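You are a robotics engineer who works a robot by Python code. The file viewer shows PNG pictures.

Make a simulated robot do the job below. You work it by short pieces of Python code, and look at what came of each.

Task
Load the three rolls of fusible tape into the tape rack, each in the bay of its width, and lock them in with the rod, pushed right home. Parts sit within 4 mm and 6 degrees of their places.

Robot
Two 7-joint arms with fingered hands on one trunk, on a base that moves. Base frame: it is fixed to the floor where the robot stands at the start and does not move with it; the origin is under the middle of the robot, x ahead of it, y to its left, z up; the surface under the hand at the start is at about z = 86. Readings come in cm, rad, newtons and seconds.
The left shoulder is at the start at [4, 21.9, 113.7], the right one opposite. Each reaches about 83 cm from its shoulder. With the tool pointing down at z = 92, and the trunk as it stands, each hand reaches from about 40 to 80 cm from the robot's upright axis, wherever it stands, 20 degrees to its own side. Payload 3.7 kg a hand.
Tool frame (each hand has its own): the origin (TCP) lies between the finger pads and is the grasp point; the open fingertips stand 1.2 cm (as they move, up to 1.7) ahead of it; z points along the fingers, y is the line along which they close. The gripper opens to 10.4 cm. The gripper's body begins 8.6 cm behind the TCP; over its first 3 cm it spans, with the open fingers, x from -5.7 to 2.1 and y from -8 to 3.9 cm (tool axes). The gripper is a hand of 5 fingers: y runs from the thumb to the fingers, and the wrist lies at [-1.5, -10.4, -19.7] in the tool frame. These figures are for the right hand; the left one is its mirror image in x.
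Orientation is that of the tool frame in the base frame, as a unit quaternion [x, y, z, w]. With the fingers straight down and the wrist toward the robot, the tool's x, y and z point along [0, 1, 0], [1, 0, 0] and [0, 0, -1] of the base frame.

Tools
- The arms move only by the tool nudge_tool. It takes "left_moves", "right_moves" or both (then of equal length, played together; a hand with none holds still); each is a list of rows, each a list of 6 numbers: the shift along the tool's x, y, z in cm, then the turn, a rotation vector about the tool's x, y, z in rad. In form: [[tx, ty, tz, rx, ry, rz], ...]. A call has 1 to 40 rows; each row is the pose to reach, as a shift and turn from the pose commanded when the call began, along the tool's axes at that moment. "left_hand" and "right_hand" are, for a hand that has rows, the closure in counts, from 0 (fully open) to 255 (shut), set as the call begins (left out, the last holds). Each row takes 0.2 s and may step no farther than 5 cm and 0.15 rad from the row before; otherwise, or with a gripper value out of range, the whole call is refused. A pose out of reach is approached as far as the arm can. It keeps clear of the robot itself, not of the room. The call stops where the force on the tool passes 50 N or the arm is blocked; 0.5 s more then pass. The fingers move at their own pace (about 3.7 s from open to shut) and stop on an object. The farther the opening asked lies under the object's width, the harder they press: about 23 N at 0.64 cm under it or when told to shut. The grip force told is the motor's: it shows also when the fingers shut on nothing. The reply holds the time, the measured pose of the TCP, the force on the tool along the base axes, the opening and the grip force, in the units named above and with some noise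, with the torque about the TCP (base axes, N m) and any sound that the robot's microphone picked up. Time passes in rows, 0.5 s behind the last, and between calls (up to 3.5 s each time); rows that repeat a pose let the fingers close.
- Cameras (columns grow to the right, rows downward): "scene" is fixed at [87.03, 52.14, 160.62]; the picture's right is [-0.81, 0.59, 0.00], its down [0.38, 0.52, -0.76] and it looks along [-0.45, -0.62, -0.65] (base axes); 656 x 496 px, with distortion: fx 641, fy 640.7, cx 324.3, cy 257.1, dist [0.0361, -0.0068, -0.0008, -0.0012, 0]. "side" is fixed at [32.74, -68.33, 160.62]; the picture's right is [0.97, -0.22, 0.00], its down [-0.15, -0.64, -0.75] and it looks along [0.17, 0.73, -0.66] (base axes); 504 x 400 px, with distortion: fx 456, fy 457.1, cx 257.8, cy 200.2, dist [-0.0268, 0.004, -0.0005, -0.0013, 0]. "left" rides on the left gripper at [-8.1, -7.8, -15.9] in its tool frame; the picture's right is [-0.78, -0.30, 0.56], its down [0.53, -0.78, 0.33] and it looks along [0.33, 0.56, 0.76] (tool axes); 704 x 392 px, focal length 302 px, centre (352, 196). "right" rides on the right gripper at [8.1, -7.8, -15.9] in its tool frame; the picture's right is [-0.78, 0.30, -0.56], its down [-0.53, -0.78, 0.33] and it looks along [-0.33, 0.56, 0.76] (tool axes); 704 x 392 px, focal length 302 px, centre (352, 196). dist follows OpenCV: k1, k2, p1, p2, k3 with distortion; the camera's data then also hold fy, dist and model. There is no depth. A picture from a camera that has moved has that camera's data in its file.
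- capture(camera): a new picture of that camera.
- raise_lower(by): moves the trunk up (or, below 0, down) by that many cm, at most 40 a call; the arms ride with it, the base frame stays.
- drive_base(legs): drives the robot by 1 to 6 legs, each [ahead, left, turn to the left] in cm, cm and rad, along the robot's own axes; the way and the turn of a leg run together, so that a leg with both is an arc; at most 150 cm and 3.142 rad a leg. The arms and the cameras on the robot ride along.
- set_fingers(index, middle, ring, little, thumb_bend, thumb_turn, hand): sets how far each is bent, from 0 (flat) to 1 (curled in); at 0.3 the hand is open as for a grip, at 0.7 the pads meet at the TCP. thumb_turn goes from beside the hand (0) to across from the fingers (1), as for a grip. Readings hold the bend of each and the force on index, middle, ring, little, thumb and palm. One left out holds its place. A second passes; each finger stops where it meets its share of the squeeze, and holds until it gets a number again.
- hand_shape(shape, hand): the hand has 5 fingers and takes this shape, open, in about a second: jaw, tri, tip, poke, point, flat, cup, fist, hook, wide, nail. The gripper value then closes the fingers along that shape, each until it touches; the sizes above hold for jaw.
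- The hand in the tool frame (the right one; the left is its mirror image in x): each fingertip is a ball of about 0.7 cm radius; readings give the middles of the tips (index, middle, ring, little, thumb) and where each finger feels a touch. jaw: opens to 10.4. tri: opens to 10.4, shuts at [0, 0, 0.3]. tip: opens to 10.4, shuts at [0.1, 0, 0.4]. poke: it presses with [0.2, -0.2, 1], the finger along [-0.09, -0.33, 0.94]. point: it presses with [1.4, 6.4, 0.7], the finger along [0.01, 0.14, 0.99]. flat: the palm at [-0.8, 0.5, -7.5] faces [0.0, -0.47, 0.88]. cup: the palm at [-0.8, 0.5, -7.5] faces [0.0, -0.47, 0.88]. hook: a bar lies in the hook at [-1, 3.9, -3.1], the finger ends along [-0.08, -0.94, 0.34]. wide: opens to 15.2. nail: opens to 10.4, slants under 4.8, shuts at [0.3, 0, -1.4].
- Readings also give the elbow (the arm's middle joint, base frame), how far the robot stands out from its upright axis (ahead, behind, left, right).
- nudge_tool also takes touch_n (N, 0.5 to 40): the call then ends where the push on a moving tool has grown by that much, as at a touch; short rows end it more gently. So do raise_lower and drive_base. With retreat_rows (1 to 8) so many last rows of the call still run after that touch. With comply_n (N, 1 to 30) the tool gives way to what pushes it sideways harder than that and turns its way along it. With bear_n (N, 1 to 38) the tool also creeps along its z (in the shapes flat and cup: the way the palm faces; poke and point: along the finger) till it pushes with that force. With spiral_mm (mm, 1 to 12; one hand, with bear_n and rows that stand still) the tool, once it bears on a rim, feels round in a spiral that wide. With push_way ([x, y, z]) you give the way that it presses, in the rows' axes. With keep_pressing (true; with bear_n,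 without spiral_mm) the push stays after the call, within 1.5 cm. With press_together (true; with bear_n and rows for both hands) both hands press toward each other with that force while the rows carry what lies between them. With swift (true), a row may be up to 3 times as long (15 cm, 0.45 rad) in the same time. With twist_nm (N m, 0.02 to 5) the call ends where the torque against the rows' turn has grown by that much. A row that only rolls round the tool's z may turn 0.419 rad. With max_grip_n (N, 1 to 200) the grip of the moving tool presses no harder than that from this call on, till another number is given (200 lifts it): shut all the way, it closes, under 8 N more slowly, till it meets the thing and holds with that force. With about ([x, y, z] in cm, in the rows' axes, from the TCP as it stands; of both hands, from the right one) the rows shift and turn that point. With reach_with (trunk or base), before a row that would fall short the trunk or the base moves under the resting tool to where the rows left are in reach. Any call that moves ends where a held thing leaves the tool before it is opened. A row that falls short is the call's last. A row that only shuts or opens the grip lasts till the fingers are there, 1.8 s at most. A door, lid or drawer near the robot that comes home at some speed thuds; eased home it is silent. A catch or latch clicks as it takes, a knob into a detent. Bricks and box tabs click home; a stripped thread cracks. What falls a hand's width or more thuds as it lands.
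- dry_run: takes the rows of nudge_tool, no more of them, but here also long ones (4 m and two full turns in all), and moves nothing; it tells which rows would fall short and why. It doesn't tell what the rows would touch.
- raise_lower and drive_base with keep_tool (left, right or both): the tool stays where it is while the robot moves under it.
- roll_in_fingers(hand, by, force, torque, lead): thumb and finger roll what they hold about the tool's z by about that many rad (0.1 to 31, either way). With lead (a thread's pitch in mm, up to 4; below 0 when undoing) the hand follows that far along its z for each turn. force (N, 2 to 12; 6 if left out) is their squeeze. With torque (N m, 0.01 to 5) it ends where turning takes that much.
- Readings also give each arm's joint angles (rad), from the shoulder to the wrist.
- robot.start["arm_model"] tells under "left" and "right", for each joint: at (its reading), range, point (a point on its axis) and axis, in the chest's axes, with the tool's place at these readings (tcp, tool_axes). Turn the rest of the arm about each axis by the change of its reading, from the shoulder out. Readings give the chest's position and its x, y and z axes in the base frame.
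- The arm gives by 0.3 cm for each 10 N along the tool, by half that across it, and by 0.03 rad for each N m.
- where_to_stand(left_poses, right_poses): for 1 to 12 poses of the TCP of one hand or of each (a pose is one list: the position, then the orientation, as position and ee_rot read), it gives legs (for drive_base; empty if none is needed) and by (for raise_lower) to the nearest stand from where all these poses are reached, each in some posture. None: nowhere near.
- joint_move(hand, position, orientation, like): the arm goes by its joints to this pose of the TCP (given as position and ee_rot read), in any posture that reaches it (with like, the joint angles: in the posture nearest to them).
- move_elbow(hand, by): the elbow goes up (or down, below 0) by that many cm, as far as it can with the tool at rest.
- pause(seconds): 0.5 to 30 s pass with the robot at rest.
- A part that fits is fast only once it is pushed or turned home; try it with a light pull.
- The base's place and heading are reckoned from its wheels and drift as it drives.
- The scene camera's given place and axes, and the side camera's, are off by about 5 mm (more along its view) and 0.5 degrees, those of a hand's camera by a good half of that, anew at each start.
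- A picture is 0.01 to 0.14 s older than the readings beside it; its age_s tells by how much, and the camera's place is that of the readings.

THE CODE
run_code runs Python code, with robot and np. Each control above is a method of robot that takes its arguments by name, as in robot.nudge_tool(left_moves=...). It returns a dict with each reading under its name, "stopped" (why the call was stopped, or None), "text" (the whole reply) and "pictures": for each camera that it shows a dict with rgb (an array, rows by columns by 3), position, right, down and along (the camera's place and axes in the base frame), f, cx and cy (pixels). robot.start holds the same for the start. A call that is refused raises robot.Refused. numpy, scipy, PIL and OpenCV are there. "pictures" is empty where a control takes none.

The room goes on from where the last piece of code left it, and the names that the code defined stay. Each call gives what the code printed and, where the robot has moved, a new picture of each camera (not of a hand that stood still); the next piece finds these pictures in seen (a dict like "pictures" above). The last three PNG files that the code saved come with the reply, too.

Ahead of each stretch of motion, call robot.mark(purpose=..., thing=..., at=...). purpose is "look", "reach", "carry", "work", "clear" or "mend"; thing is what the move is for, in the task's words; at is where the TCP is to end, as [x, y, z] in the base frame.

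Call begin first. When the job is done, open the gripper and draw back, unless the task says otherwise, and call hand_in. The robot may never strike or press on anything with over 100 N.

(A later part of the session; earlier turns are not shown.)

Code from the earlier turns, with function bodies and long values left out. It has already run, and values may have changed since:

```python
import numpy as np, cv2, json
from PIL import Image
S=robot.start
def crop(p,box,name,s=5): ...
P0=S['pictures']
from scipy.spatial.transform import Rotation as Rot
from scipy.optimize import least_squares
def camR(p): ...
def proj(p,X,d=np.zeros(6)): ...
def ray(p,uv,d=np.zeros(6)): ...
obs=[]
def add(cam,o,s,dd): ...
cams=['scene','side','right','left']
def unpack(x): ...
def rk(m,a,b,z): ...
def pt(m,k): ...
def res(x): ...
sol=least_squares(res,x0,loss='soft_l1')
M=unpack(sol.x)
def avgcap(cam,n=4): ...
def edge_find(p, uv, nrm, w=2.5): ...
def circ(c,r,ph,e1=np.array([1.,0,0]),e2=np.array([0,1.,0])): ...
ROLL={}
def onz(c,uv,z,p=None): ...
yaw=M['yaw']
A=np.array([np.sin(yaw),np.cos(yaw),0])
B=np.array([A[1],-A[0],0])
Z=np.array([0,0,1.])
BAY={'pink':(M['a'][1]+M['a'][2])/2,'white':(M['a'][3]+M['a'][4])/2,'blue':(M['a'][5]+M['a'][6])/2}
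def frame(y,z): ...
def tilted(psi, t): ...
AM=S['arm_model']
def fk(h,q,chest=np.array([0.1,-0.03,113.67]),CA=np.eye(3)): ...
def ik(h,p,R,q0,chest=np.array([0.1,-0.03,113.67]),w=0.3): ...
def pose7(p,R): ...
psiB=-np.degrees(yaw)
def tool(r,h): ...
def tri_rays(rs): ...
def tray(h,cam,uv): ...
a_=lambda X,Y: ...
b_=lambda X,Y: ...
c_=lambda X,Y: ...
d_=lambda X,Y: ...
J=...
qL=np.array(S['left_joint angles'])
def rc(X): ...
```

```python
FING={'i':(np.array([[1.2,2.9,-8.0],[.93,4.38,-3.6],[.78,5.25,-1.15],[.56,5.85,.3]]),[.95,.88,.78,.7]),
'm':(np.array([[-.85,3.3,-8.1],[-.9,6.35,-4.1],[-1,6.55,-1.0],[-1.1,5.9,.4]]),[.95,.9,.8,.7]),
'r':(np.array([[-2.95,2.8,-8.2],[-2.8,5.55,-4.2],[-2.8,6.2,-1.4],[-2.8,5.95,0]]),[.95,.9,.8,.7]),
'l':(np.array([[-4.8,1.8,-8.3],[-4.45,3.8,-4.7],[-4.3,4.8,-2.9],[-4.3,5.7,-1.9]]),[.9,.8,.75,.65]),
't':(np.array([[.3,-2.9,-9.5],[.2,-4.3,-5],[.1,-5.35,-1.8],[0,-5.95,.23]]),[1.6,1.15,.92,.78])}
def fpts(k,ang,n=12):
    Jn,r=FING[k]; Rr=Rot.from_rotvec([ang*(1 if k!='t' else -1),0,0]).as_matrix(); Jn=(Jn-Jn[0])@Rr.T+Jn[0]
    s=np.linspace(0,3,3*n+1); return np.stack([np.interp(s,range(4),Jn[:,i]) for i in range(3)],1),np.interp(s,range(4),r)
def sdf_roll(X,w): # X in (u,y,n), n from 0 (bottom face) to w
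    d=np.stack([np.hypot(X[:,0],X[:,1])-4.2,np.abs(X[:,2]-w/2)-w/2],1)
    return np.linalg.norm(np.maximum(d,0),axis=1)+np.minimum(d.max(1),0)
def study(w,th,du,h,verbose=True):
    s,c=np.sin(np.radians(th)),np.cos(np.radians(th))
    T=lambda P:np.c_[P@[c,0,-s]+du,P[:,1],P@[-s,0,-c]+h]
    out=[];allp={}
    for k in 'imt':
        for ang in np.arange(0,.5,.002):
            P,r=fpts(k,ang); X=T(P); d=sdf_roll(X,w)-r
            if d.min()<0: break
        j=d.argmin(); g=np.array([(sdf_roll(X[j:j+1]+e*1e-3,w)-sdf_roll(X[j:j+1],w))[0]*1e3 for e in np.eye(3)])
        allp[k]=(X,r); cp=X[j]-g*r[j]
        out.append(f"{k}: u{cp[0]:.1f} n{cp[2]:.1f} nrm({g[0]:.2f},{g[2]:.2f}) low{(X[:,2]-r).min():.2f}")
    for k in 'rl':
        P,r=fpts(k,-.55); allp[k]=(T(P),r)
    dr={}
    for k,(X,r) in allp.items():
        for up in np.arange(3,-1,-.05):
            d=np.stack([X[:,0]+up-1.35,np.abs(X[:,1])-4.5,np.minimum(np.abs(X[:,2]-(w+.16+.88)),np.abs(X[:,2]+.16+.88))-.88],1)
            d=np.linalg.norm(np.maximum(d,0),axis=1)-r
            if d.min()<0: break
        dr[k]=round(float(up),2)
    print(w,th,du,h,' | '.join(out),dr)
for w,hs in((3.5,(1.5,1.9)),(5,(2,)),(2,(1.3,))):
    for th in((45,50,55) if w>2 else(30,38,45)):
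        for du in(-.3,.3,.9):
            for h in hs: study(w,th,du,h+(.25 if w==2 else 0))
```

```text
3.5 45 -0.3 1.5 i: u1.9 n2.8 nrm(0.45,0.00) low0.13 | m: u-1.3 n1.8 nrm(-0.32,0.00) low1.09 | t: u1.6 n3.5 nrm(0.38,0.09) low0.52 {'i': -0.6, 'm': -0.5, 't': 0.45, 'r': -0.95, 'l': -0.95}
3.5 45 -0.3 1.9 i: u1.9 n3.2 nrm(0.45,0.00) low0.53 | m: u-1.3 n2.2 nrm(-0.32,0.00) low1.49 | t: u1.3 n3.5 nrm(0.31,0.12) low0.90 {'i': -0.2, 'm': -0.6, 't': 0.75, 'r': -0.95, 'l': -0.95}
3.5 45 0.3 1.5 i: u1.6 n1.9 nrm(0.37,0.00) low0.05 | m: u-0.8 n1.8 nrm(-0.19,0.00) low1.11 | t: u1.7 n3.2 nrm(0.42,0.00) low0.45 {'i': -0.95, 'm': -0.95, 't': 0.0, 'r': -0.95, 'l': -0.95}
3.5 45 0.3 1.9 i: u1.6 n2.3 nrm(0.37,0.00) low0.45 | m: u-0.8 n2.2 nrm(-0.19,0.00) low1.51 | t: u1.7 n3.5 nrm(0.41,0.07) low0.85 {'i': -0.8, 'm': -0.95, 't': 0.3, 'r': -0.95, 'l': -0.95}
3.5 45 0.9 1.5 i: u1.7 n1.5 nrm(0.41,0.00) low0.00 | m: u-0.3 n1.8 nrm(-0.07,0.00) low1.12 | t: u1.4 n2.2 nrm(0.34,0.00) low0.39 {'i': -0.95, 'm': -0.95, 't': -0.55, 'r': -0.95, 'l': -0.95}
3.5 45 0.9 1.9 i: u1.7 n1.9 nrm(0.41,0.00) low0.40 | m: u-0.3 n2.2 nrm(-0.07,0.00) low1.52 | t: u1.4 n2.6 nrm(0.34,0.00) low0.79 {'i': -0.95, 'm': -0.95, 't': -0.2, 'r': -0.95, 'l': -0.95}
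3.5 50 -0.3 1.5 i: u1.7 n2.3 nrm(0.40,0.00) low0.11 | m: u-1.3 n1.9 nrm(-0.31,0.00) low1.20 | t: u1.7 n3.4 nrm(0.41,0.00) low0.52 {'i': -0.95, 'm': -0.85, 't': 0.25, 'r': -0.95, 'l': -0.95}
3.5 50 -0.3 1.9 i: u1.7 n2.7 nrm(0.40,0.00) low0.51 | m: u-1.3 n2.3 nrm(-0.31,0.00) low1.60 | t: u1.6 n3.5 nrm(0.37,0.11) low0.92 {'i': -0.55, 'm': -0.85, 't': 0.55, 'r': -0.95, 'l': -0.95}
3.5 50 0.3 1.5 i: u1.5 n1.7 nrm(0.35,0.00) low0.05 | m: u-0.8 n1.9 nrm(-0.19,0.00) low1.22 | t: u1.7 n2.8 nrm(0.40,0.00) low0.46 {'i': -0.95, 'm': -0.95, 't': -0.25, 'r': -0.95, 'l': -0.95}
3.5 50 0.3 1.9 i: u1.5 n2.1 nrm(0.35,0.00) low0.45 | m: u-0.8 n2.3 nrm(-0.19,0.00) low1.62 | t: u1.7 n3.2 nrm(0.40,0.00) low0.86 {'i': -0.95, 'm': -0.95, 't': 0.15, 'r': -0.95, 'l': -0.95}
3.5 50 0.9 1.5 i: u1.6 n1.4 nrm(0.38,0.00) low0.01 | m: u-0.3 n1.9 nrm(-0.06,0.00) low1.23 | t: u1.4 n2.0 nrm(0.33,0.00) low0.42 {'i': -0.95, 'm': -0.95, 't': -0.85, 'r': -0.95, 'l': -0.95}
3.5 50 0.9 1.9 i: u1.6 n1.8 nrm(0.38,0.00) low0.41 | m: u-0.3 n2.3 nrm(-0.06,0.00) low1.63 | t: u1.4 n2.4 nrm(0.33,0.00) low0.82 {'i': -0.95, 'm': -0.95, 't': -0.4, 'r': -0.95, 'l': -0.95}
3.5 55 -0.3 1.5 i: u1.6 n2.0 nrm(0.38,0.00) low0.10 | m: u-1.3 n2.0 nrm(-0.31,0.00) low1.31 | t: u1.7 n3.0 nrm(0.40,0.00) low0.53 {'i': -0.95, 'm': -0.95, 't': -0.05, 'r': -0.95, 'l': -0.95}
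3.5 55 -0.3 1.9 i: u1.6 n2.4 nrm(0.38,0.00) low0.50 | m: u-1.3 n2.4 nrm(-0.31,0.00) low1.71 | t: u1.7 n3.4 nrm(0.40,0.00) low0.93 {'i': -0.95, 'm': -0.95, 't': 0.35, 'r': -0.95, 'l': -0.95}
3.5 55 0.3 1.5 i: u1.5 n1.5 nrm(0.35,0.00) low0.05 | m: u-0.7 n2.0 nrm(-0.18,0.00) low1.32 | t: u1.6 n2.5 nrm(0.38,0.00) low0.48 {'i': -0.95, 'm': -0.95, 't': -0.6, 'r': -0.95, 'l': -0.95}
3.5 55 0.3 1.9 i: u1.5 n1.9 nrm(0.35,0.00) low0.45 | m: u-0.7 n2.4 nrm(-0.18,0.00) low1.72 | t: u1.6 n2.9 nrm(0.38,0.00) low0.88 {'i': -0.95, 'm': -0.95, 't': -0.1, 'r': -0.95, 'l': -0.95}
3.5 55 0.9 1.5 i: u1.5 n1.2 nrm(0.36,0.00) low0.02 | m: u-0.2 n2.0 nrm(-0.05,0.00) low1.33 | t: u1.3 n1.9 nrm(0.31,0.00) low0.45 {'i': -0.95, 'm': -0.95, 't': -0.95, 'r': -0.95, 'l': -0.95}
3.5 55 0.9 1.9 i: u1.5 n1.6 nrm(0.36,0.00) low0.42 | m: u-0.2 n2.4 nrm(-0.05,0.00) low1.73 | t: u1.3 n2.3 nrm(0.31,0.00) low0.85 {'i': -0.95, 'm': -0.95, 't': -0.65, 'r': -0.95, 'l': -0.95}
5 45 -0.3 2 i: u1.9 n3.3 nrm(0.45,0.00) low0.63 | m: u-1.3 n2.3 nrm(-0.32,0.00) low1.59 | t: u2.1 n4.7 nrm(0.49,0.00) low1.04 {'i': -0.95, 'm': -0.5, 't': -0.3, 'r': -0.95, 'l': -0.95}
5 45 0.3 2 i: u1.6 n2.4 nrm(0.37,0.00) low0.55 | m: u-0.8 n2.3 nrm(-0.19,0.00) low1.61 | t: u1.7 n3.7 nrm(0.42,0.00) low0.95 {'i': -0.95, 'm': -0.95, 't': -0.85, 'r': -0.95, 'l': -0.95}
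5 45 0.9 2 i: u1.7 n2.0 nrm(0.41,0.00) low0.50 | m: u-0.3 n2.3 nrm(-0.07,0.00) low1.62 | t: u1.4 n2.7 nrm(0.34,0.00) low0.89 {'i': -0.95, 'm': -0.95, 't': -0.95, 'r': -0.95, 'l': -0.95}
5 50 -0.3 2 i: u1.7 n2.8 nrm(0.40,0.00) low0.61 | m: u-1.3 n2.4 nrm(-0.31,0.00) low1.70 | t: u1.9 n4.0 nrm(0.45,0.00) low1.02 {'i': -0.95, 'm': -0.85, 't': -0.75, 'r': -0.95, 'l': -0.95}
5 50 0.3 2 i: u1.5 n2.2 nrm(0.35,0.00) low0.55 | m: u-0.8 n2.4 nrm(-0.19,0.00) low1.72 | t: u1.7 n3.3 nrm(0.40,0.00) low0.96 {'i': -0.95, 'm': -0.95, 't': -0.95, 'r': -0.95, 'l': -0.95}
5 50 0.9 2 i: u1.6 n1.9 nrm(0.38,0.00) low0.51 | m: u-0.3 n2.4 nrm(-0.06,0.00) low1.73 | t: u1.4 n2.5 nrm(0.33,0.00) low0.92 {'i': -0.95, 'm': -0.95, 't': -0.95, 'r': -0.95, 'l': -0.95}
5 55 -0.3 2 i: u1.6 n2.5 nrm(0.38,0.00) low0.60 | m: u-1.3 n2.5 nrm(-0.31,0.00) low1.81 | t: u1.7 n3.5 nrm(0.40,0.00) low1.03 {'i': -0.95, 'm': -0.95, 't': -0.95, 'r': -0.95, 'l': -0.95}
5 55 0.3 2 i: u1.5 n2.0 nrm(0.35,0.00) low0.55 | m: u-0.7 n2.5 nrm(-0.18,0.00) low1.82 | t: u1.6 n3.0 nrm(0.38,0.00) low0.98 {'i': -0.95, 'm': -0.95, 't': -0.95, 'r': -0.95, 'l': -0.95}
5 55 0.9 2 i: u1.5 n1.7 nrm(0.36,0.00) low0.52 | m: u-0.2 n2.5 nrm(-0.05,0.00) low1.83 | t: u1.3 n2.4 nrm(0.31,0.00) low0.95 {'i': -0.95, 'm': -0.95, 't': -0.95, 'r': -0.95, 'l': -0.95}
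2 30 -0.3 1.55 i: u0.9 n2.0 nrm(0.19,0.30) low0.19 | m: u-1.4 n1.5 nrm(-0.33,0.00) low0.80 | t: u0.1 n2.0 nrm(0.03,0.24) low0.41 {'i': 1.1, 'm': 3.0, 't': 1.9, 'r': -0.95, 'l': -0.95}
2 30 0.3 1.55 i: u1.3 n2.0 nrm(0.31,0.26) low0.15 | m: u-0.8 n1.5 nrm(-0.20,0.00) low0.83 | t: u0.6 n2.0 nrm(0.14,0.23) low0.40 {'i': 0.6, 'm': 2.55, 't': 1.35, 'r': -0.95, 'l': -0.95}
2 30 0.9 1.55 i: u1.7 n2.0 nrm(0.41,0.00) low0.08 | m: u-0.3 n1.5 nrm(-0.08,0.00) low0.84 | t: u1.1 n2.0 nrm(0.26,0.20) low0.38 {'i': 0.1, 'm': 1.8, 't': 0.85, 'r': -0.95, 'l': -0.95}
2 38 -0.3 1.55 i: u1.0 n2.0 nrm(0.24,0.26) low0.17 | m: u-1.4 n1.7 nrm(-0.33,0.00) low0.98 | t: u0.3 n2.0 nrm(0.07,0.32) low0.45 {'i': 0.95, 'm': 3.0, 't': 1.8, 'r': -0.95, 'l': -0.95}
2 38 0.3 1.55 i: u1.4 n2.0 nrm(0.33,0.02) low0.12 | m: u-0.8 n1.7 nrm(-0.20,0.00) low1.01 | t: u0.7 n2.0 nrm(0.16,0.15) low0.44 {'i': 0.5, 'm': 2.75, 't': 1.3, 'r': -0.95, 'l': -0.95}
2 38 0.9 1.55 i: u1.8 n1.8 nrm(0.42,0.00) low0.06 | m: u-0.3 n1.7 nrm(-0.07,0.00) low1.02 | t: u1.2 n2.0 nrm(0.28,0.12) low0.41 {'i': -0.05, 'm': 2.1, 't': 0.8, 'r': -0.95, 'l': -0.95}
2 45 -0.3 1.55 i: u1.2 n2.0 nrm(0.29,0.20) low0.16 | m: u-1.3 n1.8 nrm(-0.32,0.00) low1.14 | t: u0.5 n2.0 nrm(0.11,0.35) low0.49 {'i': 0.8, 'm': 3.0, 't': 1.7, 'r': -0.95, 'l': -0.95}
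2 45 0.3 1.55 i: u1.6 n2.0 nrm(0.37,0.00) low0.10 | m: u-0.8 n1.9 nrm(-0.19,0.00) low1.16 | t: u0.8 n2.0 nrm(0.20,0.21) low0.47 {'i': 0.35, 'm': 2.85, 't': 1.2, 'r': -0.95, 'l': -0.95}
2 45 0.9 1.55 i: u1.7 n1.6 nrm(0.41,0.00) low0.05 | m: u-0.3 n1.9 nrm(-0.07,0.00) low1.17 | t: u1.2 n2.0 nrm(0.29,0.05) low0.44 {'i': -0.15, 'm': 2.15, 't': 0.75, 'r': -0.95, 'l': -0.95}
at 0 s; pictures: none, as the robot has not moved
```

```python
from scipy.spatial.transform import Slerp
from scipy.ndimage import gaussian_filter1d
CMD={h:tool(S,h) for h in('left','right')}
LAST=S
def path(start,wps,v=3.5,wv=0.12,blend=0.8,nmin=2):
    Ps=np.array([start[0]]+[w[0] for w in wps]); Rs=Rot.from_matrix([start[1]]+[w[1] for w in wps])
    seg=np.maximum(np.linalg.norm(np.diff(Ps,axis=0),axis=1)/v,(Rs[1:]*Rs[:-1].inv()).magnitude()/wv)+1e-4
    s=np.r_[0,np.cumsum(seg)]; N=600; ss=np.linspace(0,s[-1],N)
    P=np.stack([np.interp(ss,s,Ps[:,i]) for i in range(3)],1); Q=Slerp(s,Rs)(np.clip(ss,0,s[-1])).as_quat()
    for i in range(1,N):
        if Q[i]@Q[i-1]<0: Q[i]*=-1
    X=np.c_[P,Q]
    if len(wps)>1:
        E=np.r_[2*X[0]-X[:0:-1],X,2*X[-1]-X[-2::-1]]; X=gaussian_filter1d(E,min(blend/s[-1],.2)*N,axis=0)[N-1:2*N-1]
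    n=max(nmin,int(np.ceil(s[-1]))+2); vel=np.minimum(1,np.minimum(np.arange(1,n+1),np.arange(n,0,-1))/3); f=np.cumsum(vel)/vel.sum()
    Y=np.stack([np.interp(f*s[-1],ss,X[:,i]) for i in range(7)],1)
    return [(y[:3],Rot.from_quat(y[3:]).as_matrix()) for y in Y]
def rows(start,ps): return [[float(x) for x in np.r_[start[1].T@(p-start[0]),Rot.from_matrix(start[1].T@R).as_rotvec()]] for p,R in ps]
def show(r,h):
    p,R=tool(r,h)
    print('t',r['t'],'stop',r['stopped'],'| pos',p,'rack',rc(p)[0],'err',p-CMD[h][0],np.degrees(Rot.from_matrix(R@CMD[h][1].T).as_rotvec()),'F',r[h+'_wrist_force'],'M',r[h+'_moment'],'w',r[h+'_gripper_width'],r[h+'_finger_force'])
    print('   bend',r[h+'_bend'],'ff',r[h+'_finger forces'],'tips',r[h+'_fingertips']); print('   q',r[h+'_joint angles'],'elbow',r[h+'_elbow'],'chest',r['chest position'])
    ex={k:v for k,v in r.items() if k not in S}
    if ex: print('   ',ex)
def move(h,wps,v=3.5,wv=0.12,blend=0.8,hold=0,hand=None,**kw):
    global LAST
    ps=path(CMD[h],wps,v,wv,blend); ps+=[ps[-1]]*hold
    if hand is not None: kw[h+'_hand']=hand
    r=robot.nudge_tool(**{h+'_moves':rows(CMD[h],ps)},**kw); LAST=r
    CMD[h]=tool(r,h) if r['stopped'] else ps[-1]
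    show(r,h); return r
def dry(h,wps):
    print(robot.dry_run(**{h+'_moves':rows(CMD[h],wps)})['text'])
Z0=86.1
def grasp_pose(xy,psi,th,du,hh):
    R=tilted(psi,th); l=np.cross(Z,R[:,1]); return np.r_[xy,Z0+hh]-du*l,R
gp,gR=grasp_pose(ROLL['pink'][:2],-55,50,.4,1.95)
pR=tilted(psiB,-40)
dry('left',[(gp-6*gR[:,2]+2*Z,gR),(gp,gR),(gp+10*Z,gR),(rk(M,18,-2,108),tilted(-38,5)),(rk(M,BAY['pink'],0,101),pR),(rk(M,BAY['pink'],0,92.8),pR)])
print(gp,gR,len(path(CMD['left'],[(gp-6*gR[:,2]+2*Z,gR)])))
```

```text
left hand would fall short: row 1 (row 1: joint 4 at its end (1 is at the shoulder); short by 5.2 cm and 0.227 rad; another posture of the arm reaches the last pose; with reach_with the robot looks for a place from which the rows are in reach)
left fingertips at the last pose, as now bent (base frame): [[43.8, -13.1, 93.0], [44.4, -12.0, 91.8], [45.1, -10.6, 91.0], [45.7, -8.3, 91.5], [33.2, -8.3, 92.7]]
[44.13 15.33 88.05] [[ 0.53  0.57  0.63]
 [ 0.37 -0.82  0.44]
 [ 0.77 -0.   -0.64]] 13
at 0 s; pictures: scene, side
```

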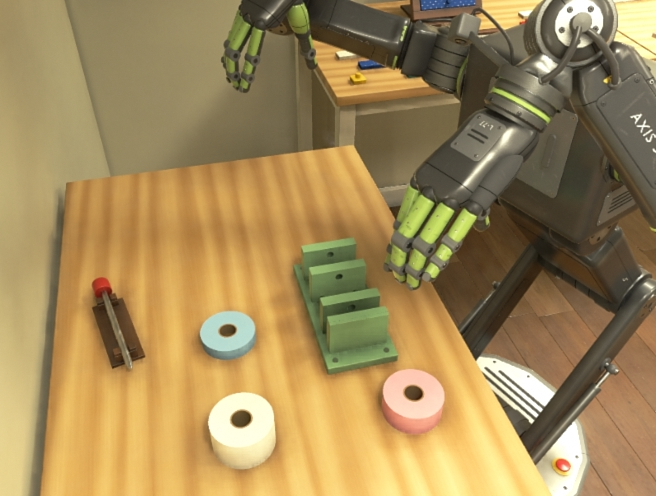

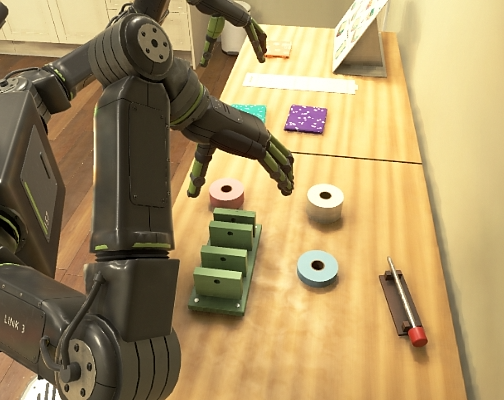

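```python
for psi in(-55,-48):
    gp,gR=grasp_pose(ROLL['pink'][:2],psi,50,.4,1.95)
    W=[(gp+6*Z,gR),(gp,gR),(gp+9*Z+[1,0,0],gR),(rk(M,18,-1,105),tilted(-35,0)),(rk(M,BAY['pink'],0,101),pR),(rk(M,BAY['pink'],0,92.8),pR)]
    dry('left',W)
    q=qL
    for p,R in path(CMD['left'],W[:2])[::2]:
        q,e=ik('left',p,R,q); print(p,q,round(e,2),fk('left',q)[2][5])
```

```text
every row is in reach
left fingertips at the last pose, as now bent (base frame): [[43.8, -13.1, 93.0], [44.4, -12.0, 91.8], [45.1, -10.6, 91.0], [45.7, -8.3, 91.5], [33.2, -8.3, 92.7]]
[ 47.93  19.22 119.34] [ 1.74  0.68 -0.91  1.76  1.24 -1.96  0.86] 0.0 [ 37.31  20.56 138.99]
[ 47.35  18.62 115.46] [ 1.67  0.73 -0.95  1.93  1.19 -1.89  0.78] 0.0 [ 35.64  19.13 134.52]
[ 46.65  17.91 110.8 ] [ 1.58  0.78 -1.01  2.11  1.08 -1.8   0.69] 0.0 [ 33.56  17.73 128.95]
[ 45.95  17.19 106.15] [ 1.49  0.82 -1.11  2.26  0.93 -1.7   0.6 ] 0.0 [ 31.48  16.69 123.21]
[ 45.25  16.47 101.49] [ 1.41  0.85 -1.24  2.38  0.72 -1.61  0.51] 0.0 [ 29.47  16.04 117.35]
[44.56 15.77 96.8 ] [ 1.31  0.87 -1.4   2.45  0.46 -1.51  0.41] 0.0 [ 27.61  15.76 111.41]
[44.16 15.36 91.3 ] [ 1.18  0.88 -1.54  2.43  0.19 -1.42  0.37] 0.0 [ 26.62  15.76 105.18]
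[44.13 15.33 88.05] [ 1.11  0.87 -1.6   2.39  0.07 -1.37  0.4 ] 0.0 [ 26.55  15.77 101.89]
every row is in reach
left fingertips at the last pose, as now bent (base frame): [[43.8, -13.1, 93.0], [44.4, -12.0, 91.8], [45.1, -10.6, 91.0], [45.7, -8.3, 91.5], [33.2, -8.3, 92.7]]
[ 47.92  19.21 119.27] [ 1.74  0.68 -0.91  1.76  1.24 -1.96  0.86] 0.0 [ 37.31  20.48 138.93]
[ 47.29  18.55 115.03] [ 1.66  0.72 -0.96  1.94  1.17 -1.9   0.79] 0.0 [ 35.6   18.65 134.11]
[ 46.53  17.76 109.93] [ 1.58  0.76 -1.05  2.13  1.05 -1.82  0.72] 0.0 [ 33.44  16.77 128.05]
[ 45.77  16.97 104.84] [ 1.5   0.79 -1.17  2.28  0.87 -1.74  0.64] 0.0 [ 31.21  15.28 121.74]
[45.01 16.17 99.74] [ 1.41  0.79 -1.34  2.39  0.62 -1.68  0.56] 0.0 [ 29.01  14.23 115.25]
[44.34 15.47 94.45] [ 1.32  0.79 -1.53  2.43  0.33 -1.62  0.49] 0.0 [ 27.13  13.67 108.64]
[44.17 15.29 89.17] [ 1.21  0.78 -1.66  2.38  0.12 -1.55  0.51] 0.0 [ 26.67  13.59 103.02]
at 0 s; pictures: scene, side
```

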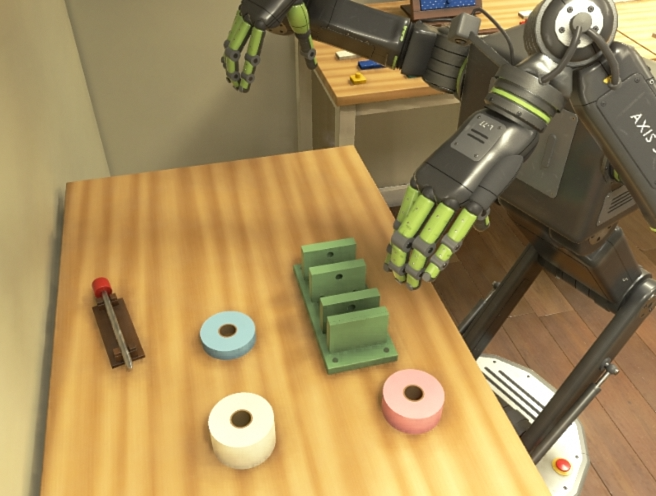

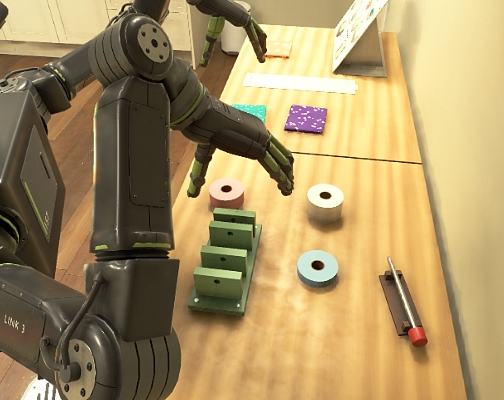

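```python
PA={c:avgcap(c,3) for c in cams}
gp,gR=grasp_pose(ROLL['pink'][:2],-55,50,.4,1.95)
robot.mark(purpose='reach',thing='pink roll of fusible tape',at=[float(v) for v in gp])
r=robot.set_fingers(ring=0,little=0,hand='left'); show(r,'left')
r=move('left',[(gp+4.5*Z,gR)])
print(r['text'])
```

```text
t 2.0 stop None | pos [ 47.98  19.25 120.06] rack [ 34.54  -2.53 120.06] err [-0.07 -0.09 -0.06] [0. 0. 0.] F [0.0, 0.3, -1.0] M [0.02, 0.02, 0.0] w 10.33 0.1
   bend [0.3, 0.3, 0.0, 0.11, 0.34, 0.98] ff [0.0, 0.1, 0.0, 0.1, 0.0, 0.0] tips [[-0.54, 5.84, 0.23], [1.09, 5.93, 0.42], [3.33, 9.84, -2.42], [5.1, 6.85, -2.81], [0.05, -5.97, 0.2]]
   q [1.763, 0.672, -0.892, 1.738, 1.26, -1.986, 0.88] elbow [29.16, 40.28, 119.74] chest [0.09, -0.03, 113.67]
    {'left_mean force': [0.01, -0.01, 0.13], 'right_mean force': [-0.03, -0.1, 0.07]}
t 5.2 stop None | pos [44.02 15.25 92.51] rack [29.35 -4.72 92.51] err [-0.11 -0.08 -0.04] [ 0.02  0.15 -0.16] F [-0.2, -0.5, -0.1] M [-0.01, 0.01, -0.01] w 10.33 0.1
   bend [0.3, 0.3, 0.0, 0.0, 0.34, 0.98] ff [0.0, 0.1, 0.0, 0.1, 0.0, 0.0] tips [[-0.54, 5.84, 0.23], [1.09, 5.93, 0.42], [3.33, 9.84, -2.42], [5.4, 7.74, -3.94], [0.05, -5.97, 0.2]]
   q [1.335, 0.881, -1.651, 2.464, 0.241, -1.424, 0.435] elbow [25.2, 45.12, 108.28] chest [0.23, 0.01, 113.69]
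    {"left joints allow a turn about the tool's z of": [4.363, -2.443]}
t: 5.2
left_position: [44.02, 15.25, 92.51]
left_ee_rot: [0.865, 0.271, 0.402, -0.127]
left_wrist_force: [-0.2, -0.5, -0.1]
left_moment: [-0.01, 0.01, -0.01]
left_gripper_width: 10.33
left_finger_force: 0.1
left_shape: fingers
left_bend: [0.3, 0.3, 0.0, 0.0, 0.34, 0.98]
left_finger forces: [0.0, 0.1, 0.0, 0.1, 0.0, 0.0]
left_fingertips: [[-0.54, 5.84, 0.23], [1.09, 5.93, 0.42], [3.33, 9.84, -2.42], [5.4, 7.74, -3.94], [0.05, -5.97, 0.2]]
left_joint angles: [1.335, 0.881, -1.651, 2.464, 0.241, -1.424, 0.435]
left_elbow: [25.2, 45.12, 108.28]
right_position: [41.0, -21.31, 121.17]
right_ee_rot: [0.707, 0.708, 0.0, 0.0]
right_wrist_force: [0.3, 0.3, -0.7]
right_moment: [-0.01, -0.01, -0.02]
right_gripper_width: 10.37
right_finger_force: 0.0
right_shape: jaw
right_bend: [0.3, 0.3, 0.3, 0.3, 0.3, 0.97]
right_finger forces: [0.0, 0.0, 0.1, 0.0, 0.0, 0.0]
right_fingertips: [[0.56, 5.82, 0.33], [-1.09, 5.88, 0.4], [-2.78, 5.87, 0.0], [-4.29, 5.67, -1.86], [0.04, -5.93, 0.25]]
right_joint angles: [1.881, 0.831, -0.929, 1.932, -1.656, 2.011, -2.131]
right_elbow: [24.97, -44.43, 121.75]
left joints allow a turn about the tool's z of: [4.363, -2.443]
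trunk travel left (down, up): [-37.4, 9.8]
robot x, y, heading: [-0.2, 0.2, -0.006]
stands out: [50.8, 36.0, 51.5, 52.0]
chest position: [0.23, 0.01, 113.69]
chest axes: [[1.0, 0.0, -0.0015], [0.0, 1.0, 0.0001], [0.0015, -0.0001, 1.0]]
at 5 s; pictures: scene, left, side
```

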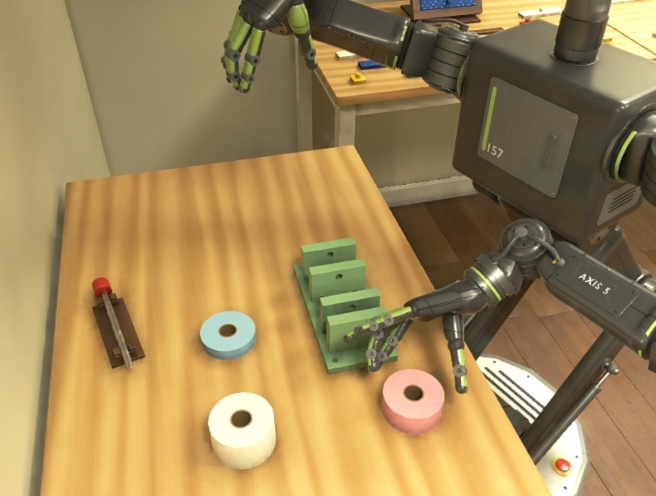

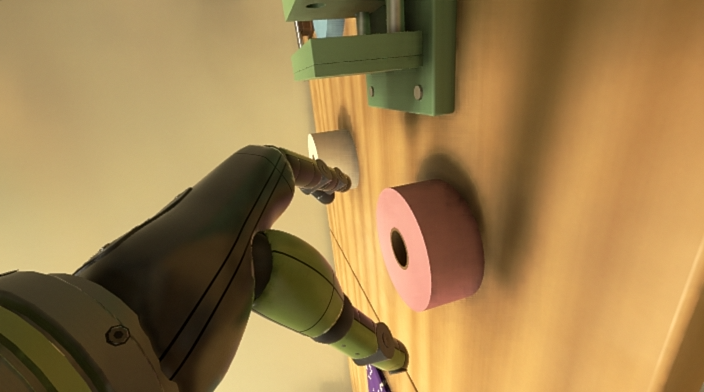

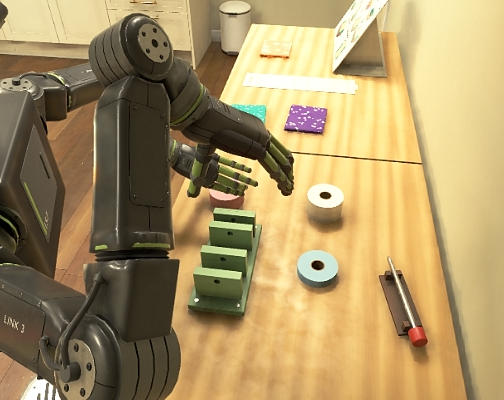

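```python
from PIL import ImageDraw
def rack_lines(m):
    L=[]
    for i in range(0,8,2):
        a0,a1=m['a'][i],m['a'][i+1]; w=m['hw']
        L.append(np.array([rk(m,a,b,m['zt']) for a,b in((a0,w),(a1,w),(a1,-w),(a0,-w),(a0,w))]))
        for a in(a0,a1):
            for b in(w,-w): L.append(np.array([rk(m,a,b,m['zt']),rk(m,a,b,m['zb'])]))
    a0,a1=m['ba']; w=m['bw']
    for z in(m['zb'],m['z0']): L.append(np.array([rk(m,a,b,z) for a,b in((a0,w),(a1,w),(a1,-w),(a0,-w),(a0,w))]))
    return L
def roll_lines(c,n,w,r=4.2):
    e1=np.cross(n,[.3,.5,.8]); e1/=np.linalg.norm(e1); e2=np.cross(n,e1); ph=np.linspace(0,2*np.pi,60)
    return [circ(c+s*n*w/2,r,ph,e1,e2) for s in(1,-1)]+[circ(c+n*w/2,1.1,ph,e1,e2)]
def overlay(p,d,L,box,name,s=4,pts=[]):
    im=Image.fromarray(p['rgb']).crop(box); im=im.resize((im.width*s,im.height*s),Image.BICUBIC); D=ImageDraw.Draw(im)
    for l in L:
        if ((l-p['position'])@p['along']).min()<1: continue
        uv=(proj(p,l,d)-box[:2])*s; D.line([tuple(u) for u in uv],fill=(255,0,255),width=1)
    for X,rad in pts:
        u=(proj(p,X,d)[0]-box[:2])*s; q=rad*p['f']/((X-p['position'])@p['along'])*s; D.ellipse([u[0]-q,u[1]-q,u[0]+q,u[1]+q],outline=(0,255,255))
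    im.save(name)
def tips(r,h):
    p,R=tool(r,h); return [(p+R@np.array(t),.7) for t in r[h+'_fingertips']]
WID={'blue':2.0,'pink':3.5,'white':5.0}
PL1=avgcap('left',3); R1=LAST; PS1=dict(seen)
L=rack_lines(M)+roll_lines(ROLL['pink'][:3]-1.75*Z,Z,3.5)
overlay(PL1,M['d']['left'],L,(270,0,510,392),'a.png',3,tips(LAST,'left'))
crop(PL1,(275,0,465,125),'b.png',7)
overlay(seen['scene'],M['d']['scene'],[],(330,290,490,420),'c.png',7,tips(LAST,'left'))
```

```text
at 5 s; pictures: a.png, b.png, c.png
```

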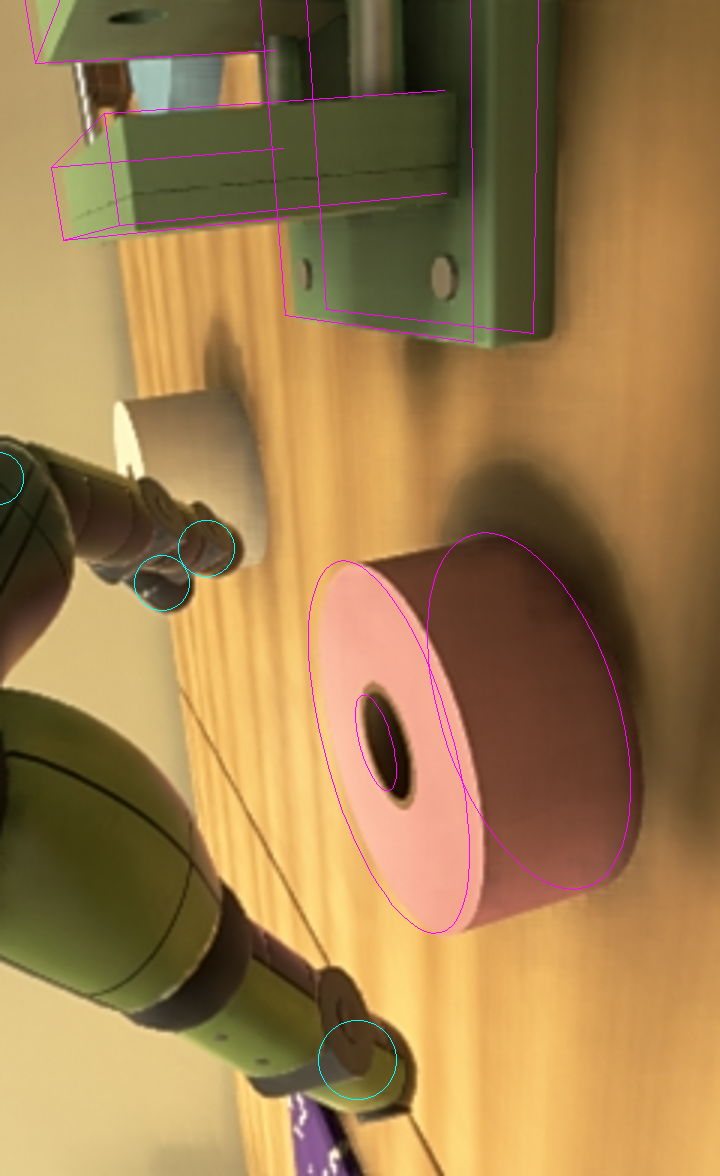

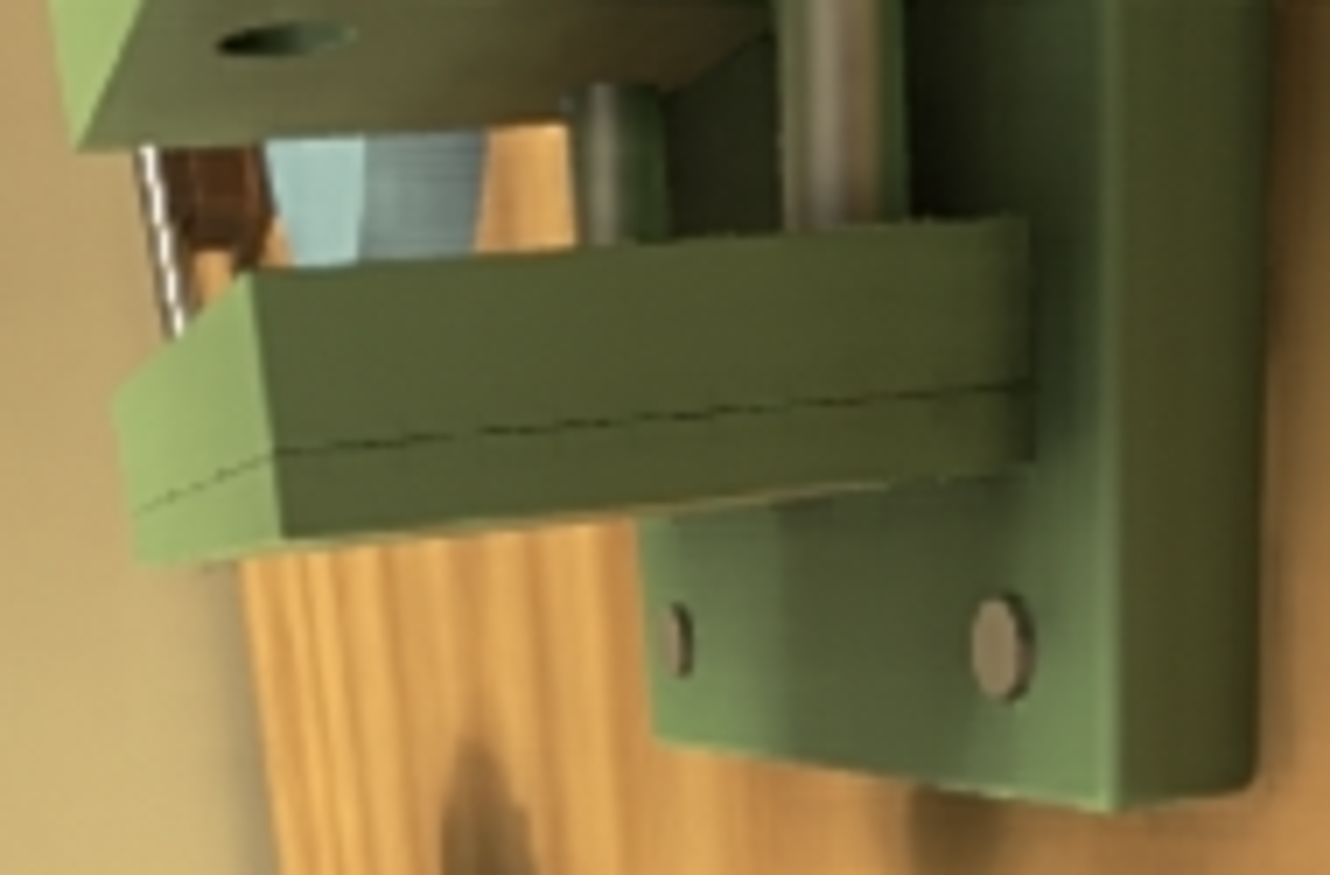

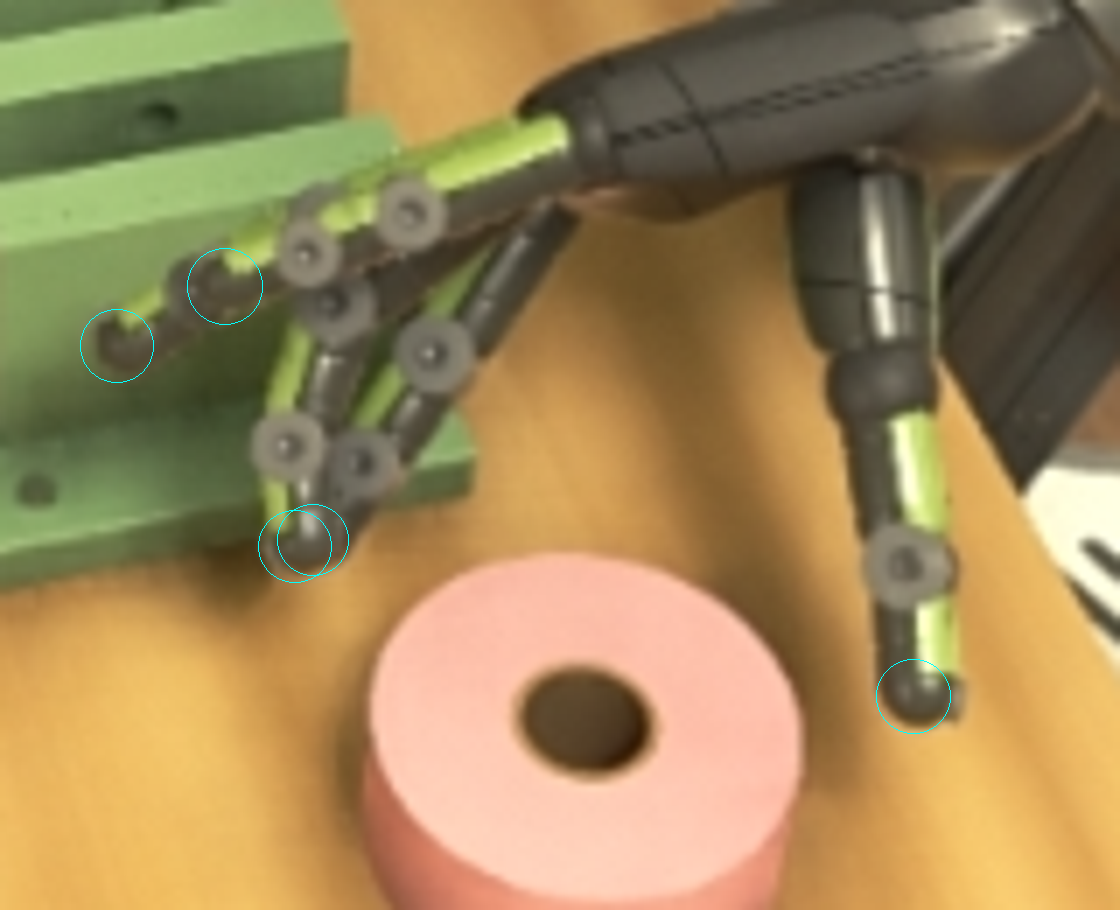

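```python
V={c:(c,P0[c]) for c in cams}; V['L1']=('left',PL1); V['S1']=('scene',PS1['scene'])
add('L1',(275,0),7,{'t5+':(75,150),'t6+':(112,400),'t7+':(140,568),'t6-':(250,270),'t7-':(281,538),'b1+':(654,740),'b1-':(1112,808),'g1-':(1258,780),'s1+':(676,640),'s1-':(995,648),'h5':(285,38)})
add('L1',(270,0),3,{'Ppink':(388,745)})
obs=[o for o in obs if o[1] not in('Pr2','Pr4')]
KN=[]
T1=tips(R1,'left')
for i,(X,Y) in((4,(922,695)),(2,(125,345)),(1,(303,546))): KN.append(('S1',T1[i][0],np.array([330+X/7,290+Y/7]),.7))
for i,(X,Y) in((0,(215,550)),(1,(166,585)),(4,(372,1065))): KN.append(('L1',T1[i][0],np.array([270+X/3,Y/3]),1.))
T0=tips(S,'right')
KN+=[('scene',T0[0][0],np.array([205+318/8,705/8]),.8),('scene',T0[4][0],np.array([205+850/8,520/8]),.8),('side',T0[4][0],np.array([150+303/7,60+925/7]),.8),('right',T0[1][0],np.array([345+312/9,125+588/9]),1.),('right',T0[2][0],np.array([345+490/9,125+670/9]),1.),('right',T0[0][0],np.array([345+172/9,125+477/9]),1.)]
def res(x):
    m=unpack(x); r=[]
    for v,k,uv in obs:
        c,p=V[v]; r+=list((proj(p,pt(m,k),m['d'][c])[0]-uv)/(0.4 if v in cams else .8))
    for v,X,uv,sg in KN:
        c,p=V[v]; r+=list((proj(p,X,m['d'][c])[0]-uv)/sg)
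    for c in cams:
        f=1 if c in('scene','side') else 0.55
        r+=list(m['d'][c]/(f*np.array([.3,.3,.6,.006,.006,.006])))
    return np.array(r)
def refit():
    global sol,M,yaw,A,B,BAY,psiB
    sol=least_squares(res,sol.x,loss='soft_l1'); M=unpack(sol.x)
    yaw=M['yaw']; A=np.array([np.sin(yaw),np.cos(yaw),0]); B=np.array([A[1],-A[0],0]); psiB=-np.degrees(yaw)
    BAY={'pink':(M['a'][1]+M['a'][2])/2,'white':(M['a'][3]+M['a'][4])/2,'blue':(M['a'][5]+M['a'][6])/2}
    print({k:v for k,v in M.items() if k!='d'}); print({c:np.round(M['d'][c],4).tolist() for c in cams})
    r=res(sol.x); print('rms',np.sqrt(np.mean(r[:-24]**2)),'tips',r[2*len(obs):-24])
    for i,(c,k,uv) in enumerate(obs):
        if np.abs(r[2*i:2*i+2]).max()>2: print(c,k,r[2*i:2*i+2])
refit()
```

```text
{'o': array([ 37.61, -13.76]), 'yaw': np.float64(0.3803002264788636), 'a': array([ 0.  ,  1.75,  5.6 ,  7.36, 12.68, 14.44, 16.78, 18.51]), 'hw': np.float64(4.468067398225671), 'zt': np.float64(93.65484066323431), 'ba': array([-2.62, 21.13]), 'bw': np.float64(5.405840860872475), 'zb': np.float64(87.42903988661938), 'z0': np.float64(86.07023004032679), 'zh': np.float64(92.27221319787223), 'sa': array([-1.37, 19.94]), 'sw': np.float64(4.015389163638171), 'P': {'Pblue': array([ 58.76, -10.99,  88.02]), 'Ppink': array([44.6 , 15.61, 89.46]), 'Pr1': array([ 70.73, -15.24,  86.39]), 'Pr2': array([ 77.14, -11.25,  92.13]), 'Pr3': array([ 68.47, -28.93,  86.51]), 'Pr4': array([ 76.89,  -2.09, 109.85]), 'Ptip': array([ 73.87, -12.34,  88.31]), 'Pwhite': array([66.23,  6.3 , 90.98])}}
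{'scene': [0.2015, 0.1555, -0.4046, -0.0021, 0.0024, -0.0003], 'side': [0.0956, 0.1021, 0.6648, -0.0061, 0.0016, 0.004], 'right': [-0.0494, 0.0183, -0.0807, 0.0006, 0.0013, -0.0003], 'left': [-0.2693, -0.2582, -0.0267, 0.0019, 0.0039, -0.0041]}
rms 0.6794920591755201 tips [-1.11 -1.39 -0.68 -1.14 -0.81 -1.43 -0.46 -0.07  0.76 -0.2  -0.92  0.23 -0.05 -0.17  0.5   0.26  0.89  0.08  0.02 -0.5  -0.4   0.46 -0.45  0.19]
side t0+ [-2.53  0.48]
side s1+ [-2.73  0.62]
L1 s1- [3.47 0.15]
at 5 s; pictures: none, as the robot has not moved
```

```python
Z0=86.0
CMD['left']=(CMD['left'][0]+[-.08,-.08,-.05],CMD['left'][1])
gp,gR=grasp_pose(M['P']['Ppink'][:2],-55,50,.4,1.85)
r=move('left',[(gp,gR)],v=1.5,touch_n=5)
if not r['stopped']:
    r=robot.set_fingers(index=.5,middle=.5,thumb_bend=.54,hand='left'); LAST=r; show(r,'left')
```

```text
t 7.5 stop None | pos [44.31 15.48 88.1 ] rack [29.64 -4.63 88.1 ] err [0.03 0.1  0.25] [-0.2   0.19  0.01] F [0.9, 0.5, -0.3] M [-0.01, 0.0, 0.01] w 10.33 0.0
   bend [0.3, 0.3, 0.0, 0.0, 0.34, 0.98] ff [0.0, 0.0, 0.1, 0.1, 0.1, 0.0] tips [[-0.54, 5.84, 0.23], [1.09, 5.93, 0.42], [3.33, 9.84, -2.42], [5.4, 7.74, -3.94], [0.05, -5.97, 0.2]]
   q [1.237, 0.873, -1.73, 2.393, 0.075, -1.363, 0.482] elbow [24.51, 44.8, 106.31] chest [0.24, 0.01, 113.69]
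    {"left joints allow a turn about the tool's z of": [4.189, -2.443]}
t 8.8 stop None | pos [44.29 15.5  88.08] rack [29.65 -4.66 88.08] err [0.01 0.12 0.23] [-0.2   0.19  0.01] F [-1.0, 0.1, 0.0] M [-0.02, -0.02, 0.04] w 8.07 4.6
   bend [0.41, 0.43, 0.0, 0.0, 0.33, 0.98] ff [0.8, 3.6, 0.0, 0.0, 4.4, 0.0] tips [[-0.69, 4.48, 0.54], [1.15, 4.21, 0.45], [3.33, 9.84, -2.42], [5.4, 7.74, -3.94], [-0.19, -5.23, 0.28]]
   q [1.236, 0.873, -1.73, 2.393, 0.075, -1.363, 0.482] elbow [24.51, 44.8, 106.31] chest [0.24, 0.01, 113.69]
    {'left_mean force': [-0.02, 0.23, 0.03], 'left_touch': [[-0.67, 3.79, 0.53], [1.03, 3.63, 0.41], None, None, [-0.18, -4.62, 0.35]], 'right_mean force': [0.1, -0.08, -0.22]}
at 9 s; pictures: scene, left, side
```

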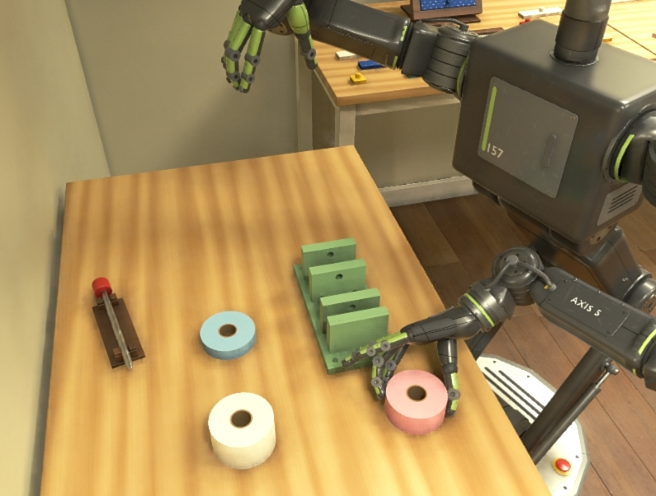

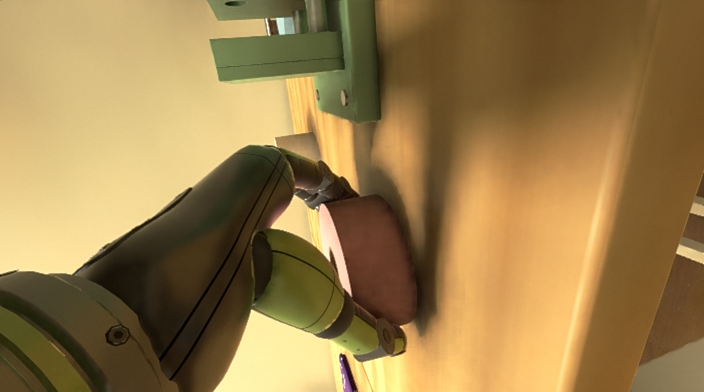

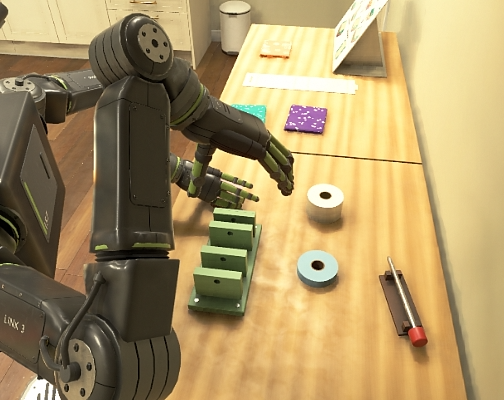

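```python
r=robot.capture(camera='left'); print(r['text'][:900])
def fit_roll(views,c0,n0,w,ws=(4,2.5,1.5),verbose=True,mask=None):
    e1=np.cross(n0,[.3,.5,.8]); e1/=np.linalg.norm(e1); e2=np.cross(n0,e1)
    def geo(x):
        Rr=Rot.from_rotvec(x[3]*e1+x[4]*e2).as_matrix(); return c0+x[:3],Rr@n0,Rr@e1,Rr@e2
    def P3(x,ph,t):
        c,n,f1,f2=geo(x); return circ(c,4.2,ph,f1,f2)+t[:,None]*n
    x=np.zeros(5)
    for wd in ws:
        E=[]; c,n,f1,f2=geo(x)
        for cam,p in views:
            d=M['d'][cam]; v=p['position']-c; az=np.arctan2(v@f2,v@f1); half=np.arccos(min(1,4.2/np.hypot(v@f1,v@f2)))
            for s in(1,-1):
                ph=np.linspace(0,2*np.pi,80,endpoint=False) if s*(v@n)>w/2+.06*np.linalg.norm(v) else az+np.linspace(-half,half,36)*.9
                t=np.full(len(ph),s*w/2); X=P3(x,ph,t); uv=proj(p,X,d); tg=proj(p,P3(x,ph+.01,t),d)-uv; tg/=np.linalg.norm(tg,axis=1)[:,None]+1e-12; nr=tg[:,::-1]*[1,-1]
                sc=max(.6,p['f']/np.linalg.norm(v)/10)
                e,st=edge_find(p,uv,nr,wd*sc); ok=(st>8)
                if mask is not None: ok&=mask(cam,p,X)
                E.append((cam,p,ph,t,e,nr,ok))
        def rr(x): return np.concatenate([((proj(p,P3(x,ph,t),M['d'][cam])-e)*nr).sum(1)[ok] for cam,p,ph,t,e,nr,ok in E]+[x*[1,1,1,3,3]])
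        so=least_squares(rr,x,loss='cauchy',f_scale=.5); x=so.x
    c,n,_,_=geo(x)
    if verbose: print('roll',[v[0] for v in views],'c',c,'rack',rc(c)[0],'n(A,B,Z)',np.round([n@A,n@B,n[2]],3).tolist(),'med',np.median(np.abs(so.fun)).round(2),len(so.fun))
    return c,n
p,R=tool(LAST,'left')
c0=np.r_[M['P']['Ppink'][:2],87.73]-.42*R[:,1]
c,n=fit_roll([('left',seen['left']),('scene',seen['scene'])],c0,Z,3.5)
INH=(R.T@(c-p),R.T@n); print(INH,R.T@Z)
overlay(seen['left'],M['d']['left'],roll_lines(c,n,3.5),(270,130,450,380),'a.png',4,tips(LAST,'left'))
overlay(seen['scene'],M['d']['scene'],roll_lines(c,n,3.5),(330,310,490,450),'b.png',7,tips(LAST,'left'))
```

```text
taken
roll ['left', 'scene'] c [44.31 15.89 87.76] rack [30.02 -4.79 87.76] n(A,B,Z) [-0.015, 0.002, 1.0] med 0.25 214
(array([-0.09, -0.31,  0.39]), array([ 0.76,  0.01, -0.66])) [ 0.76  0.   -0.65]
at 9 s; pictures: a.png, b.png
```

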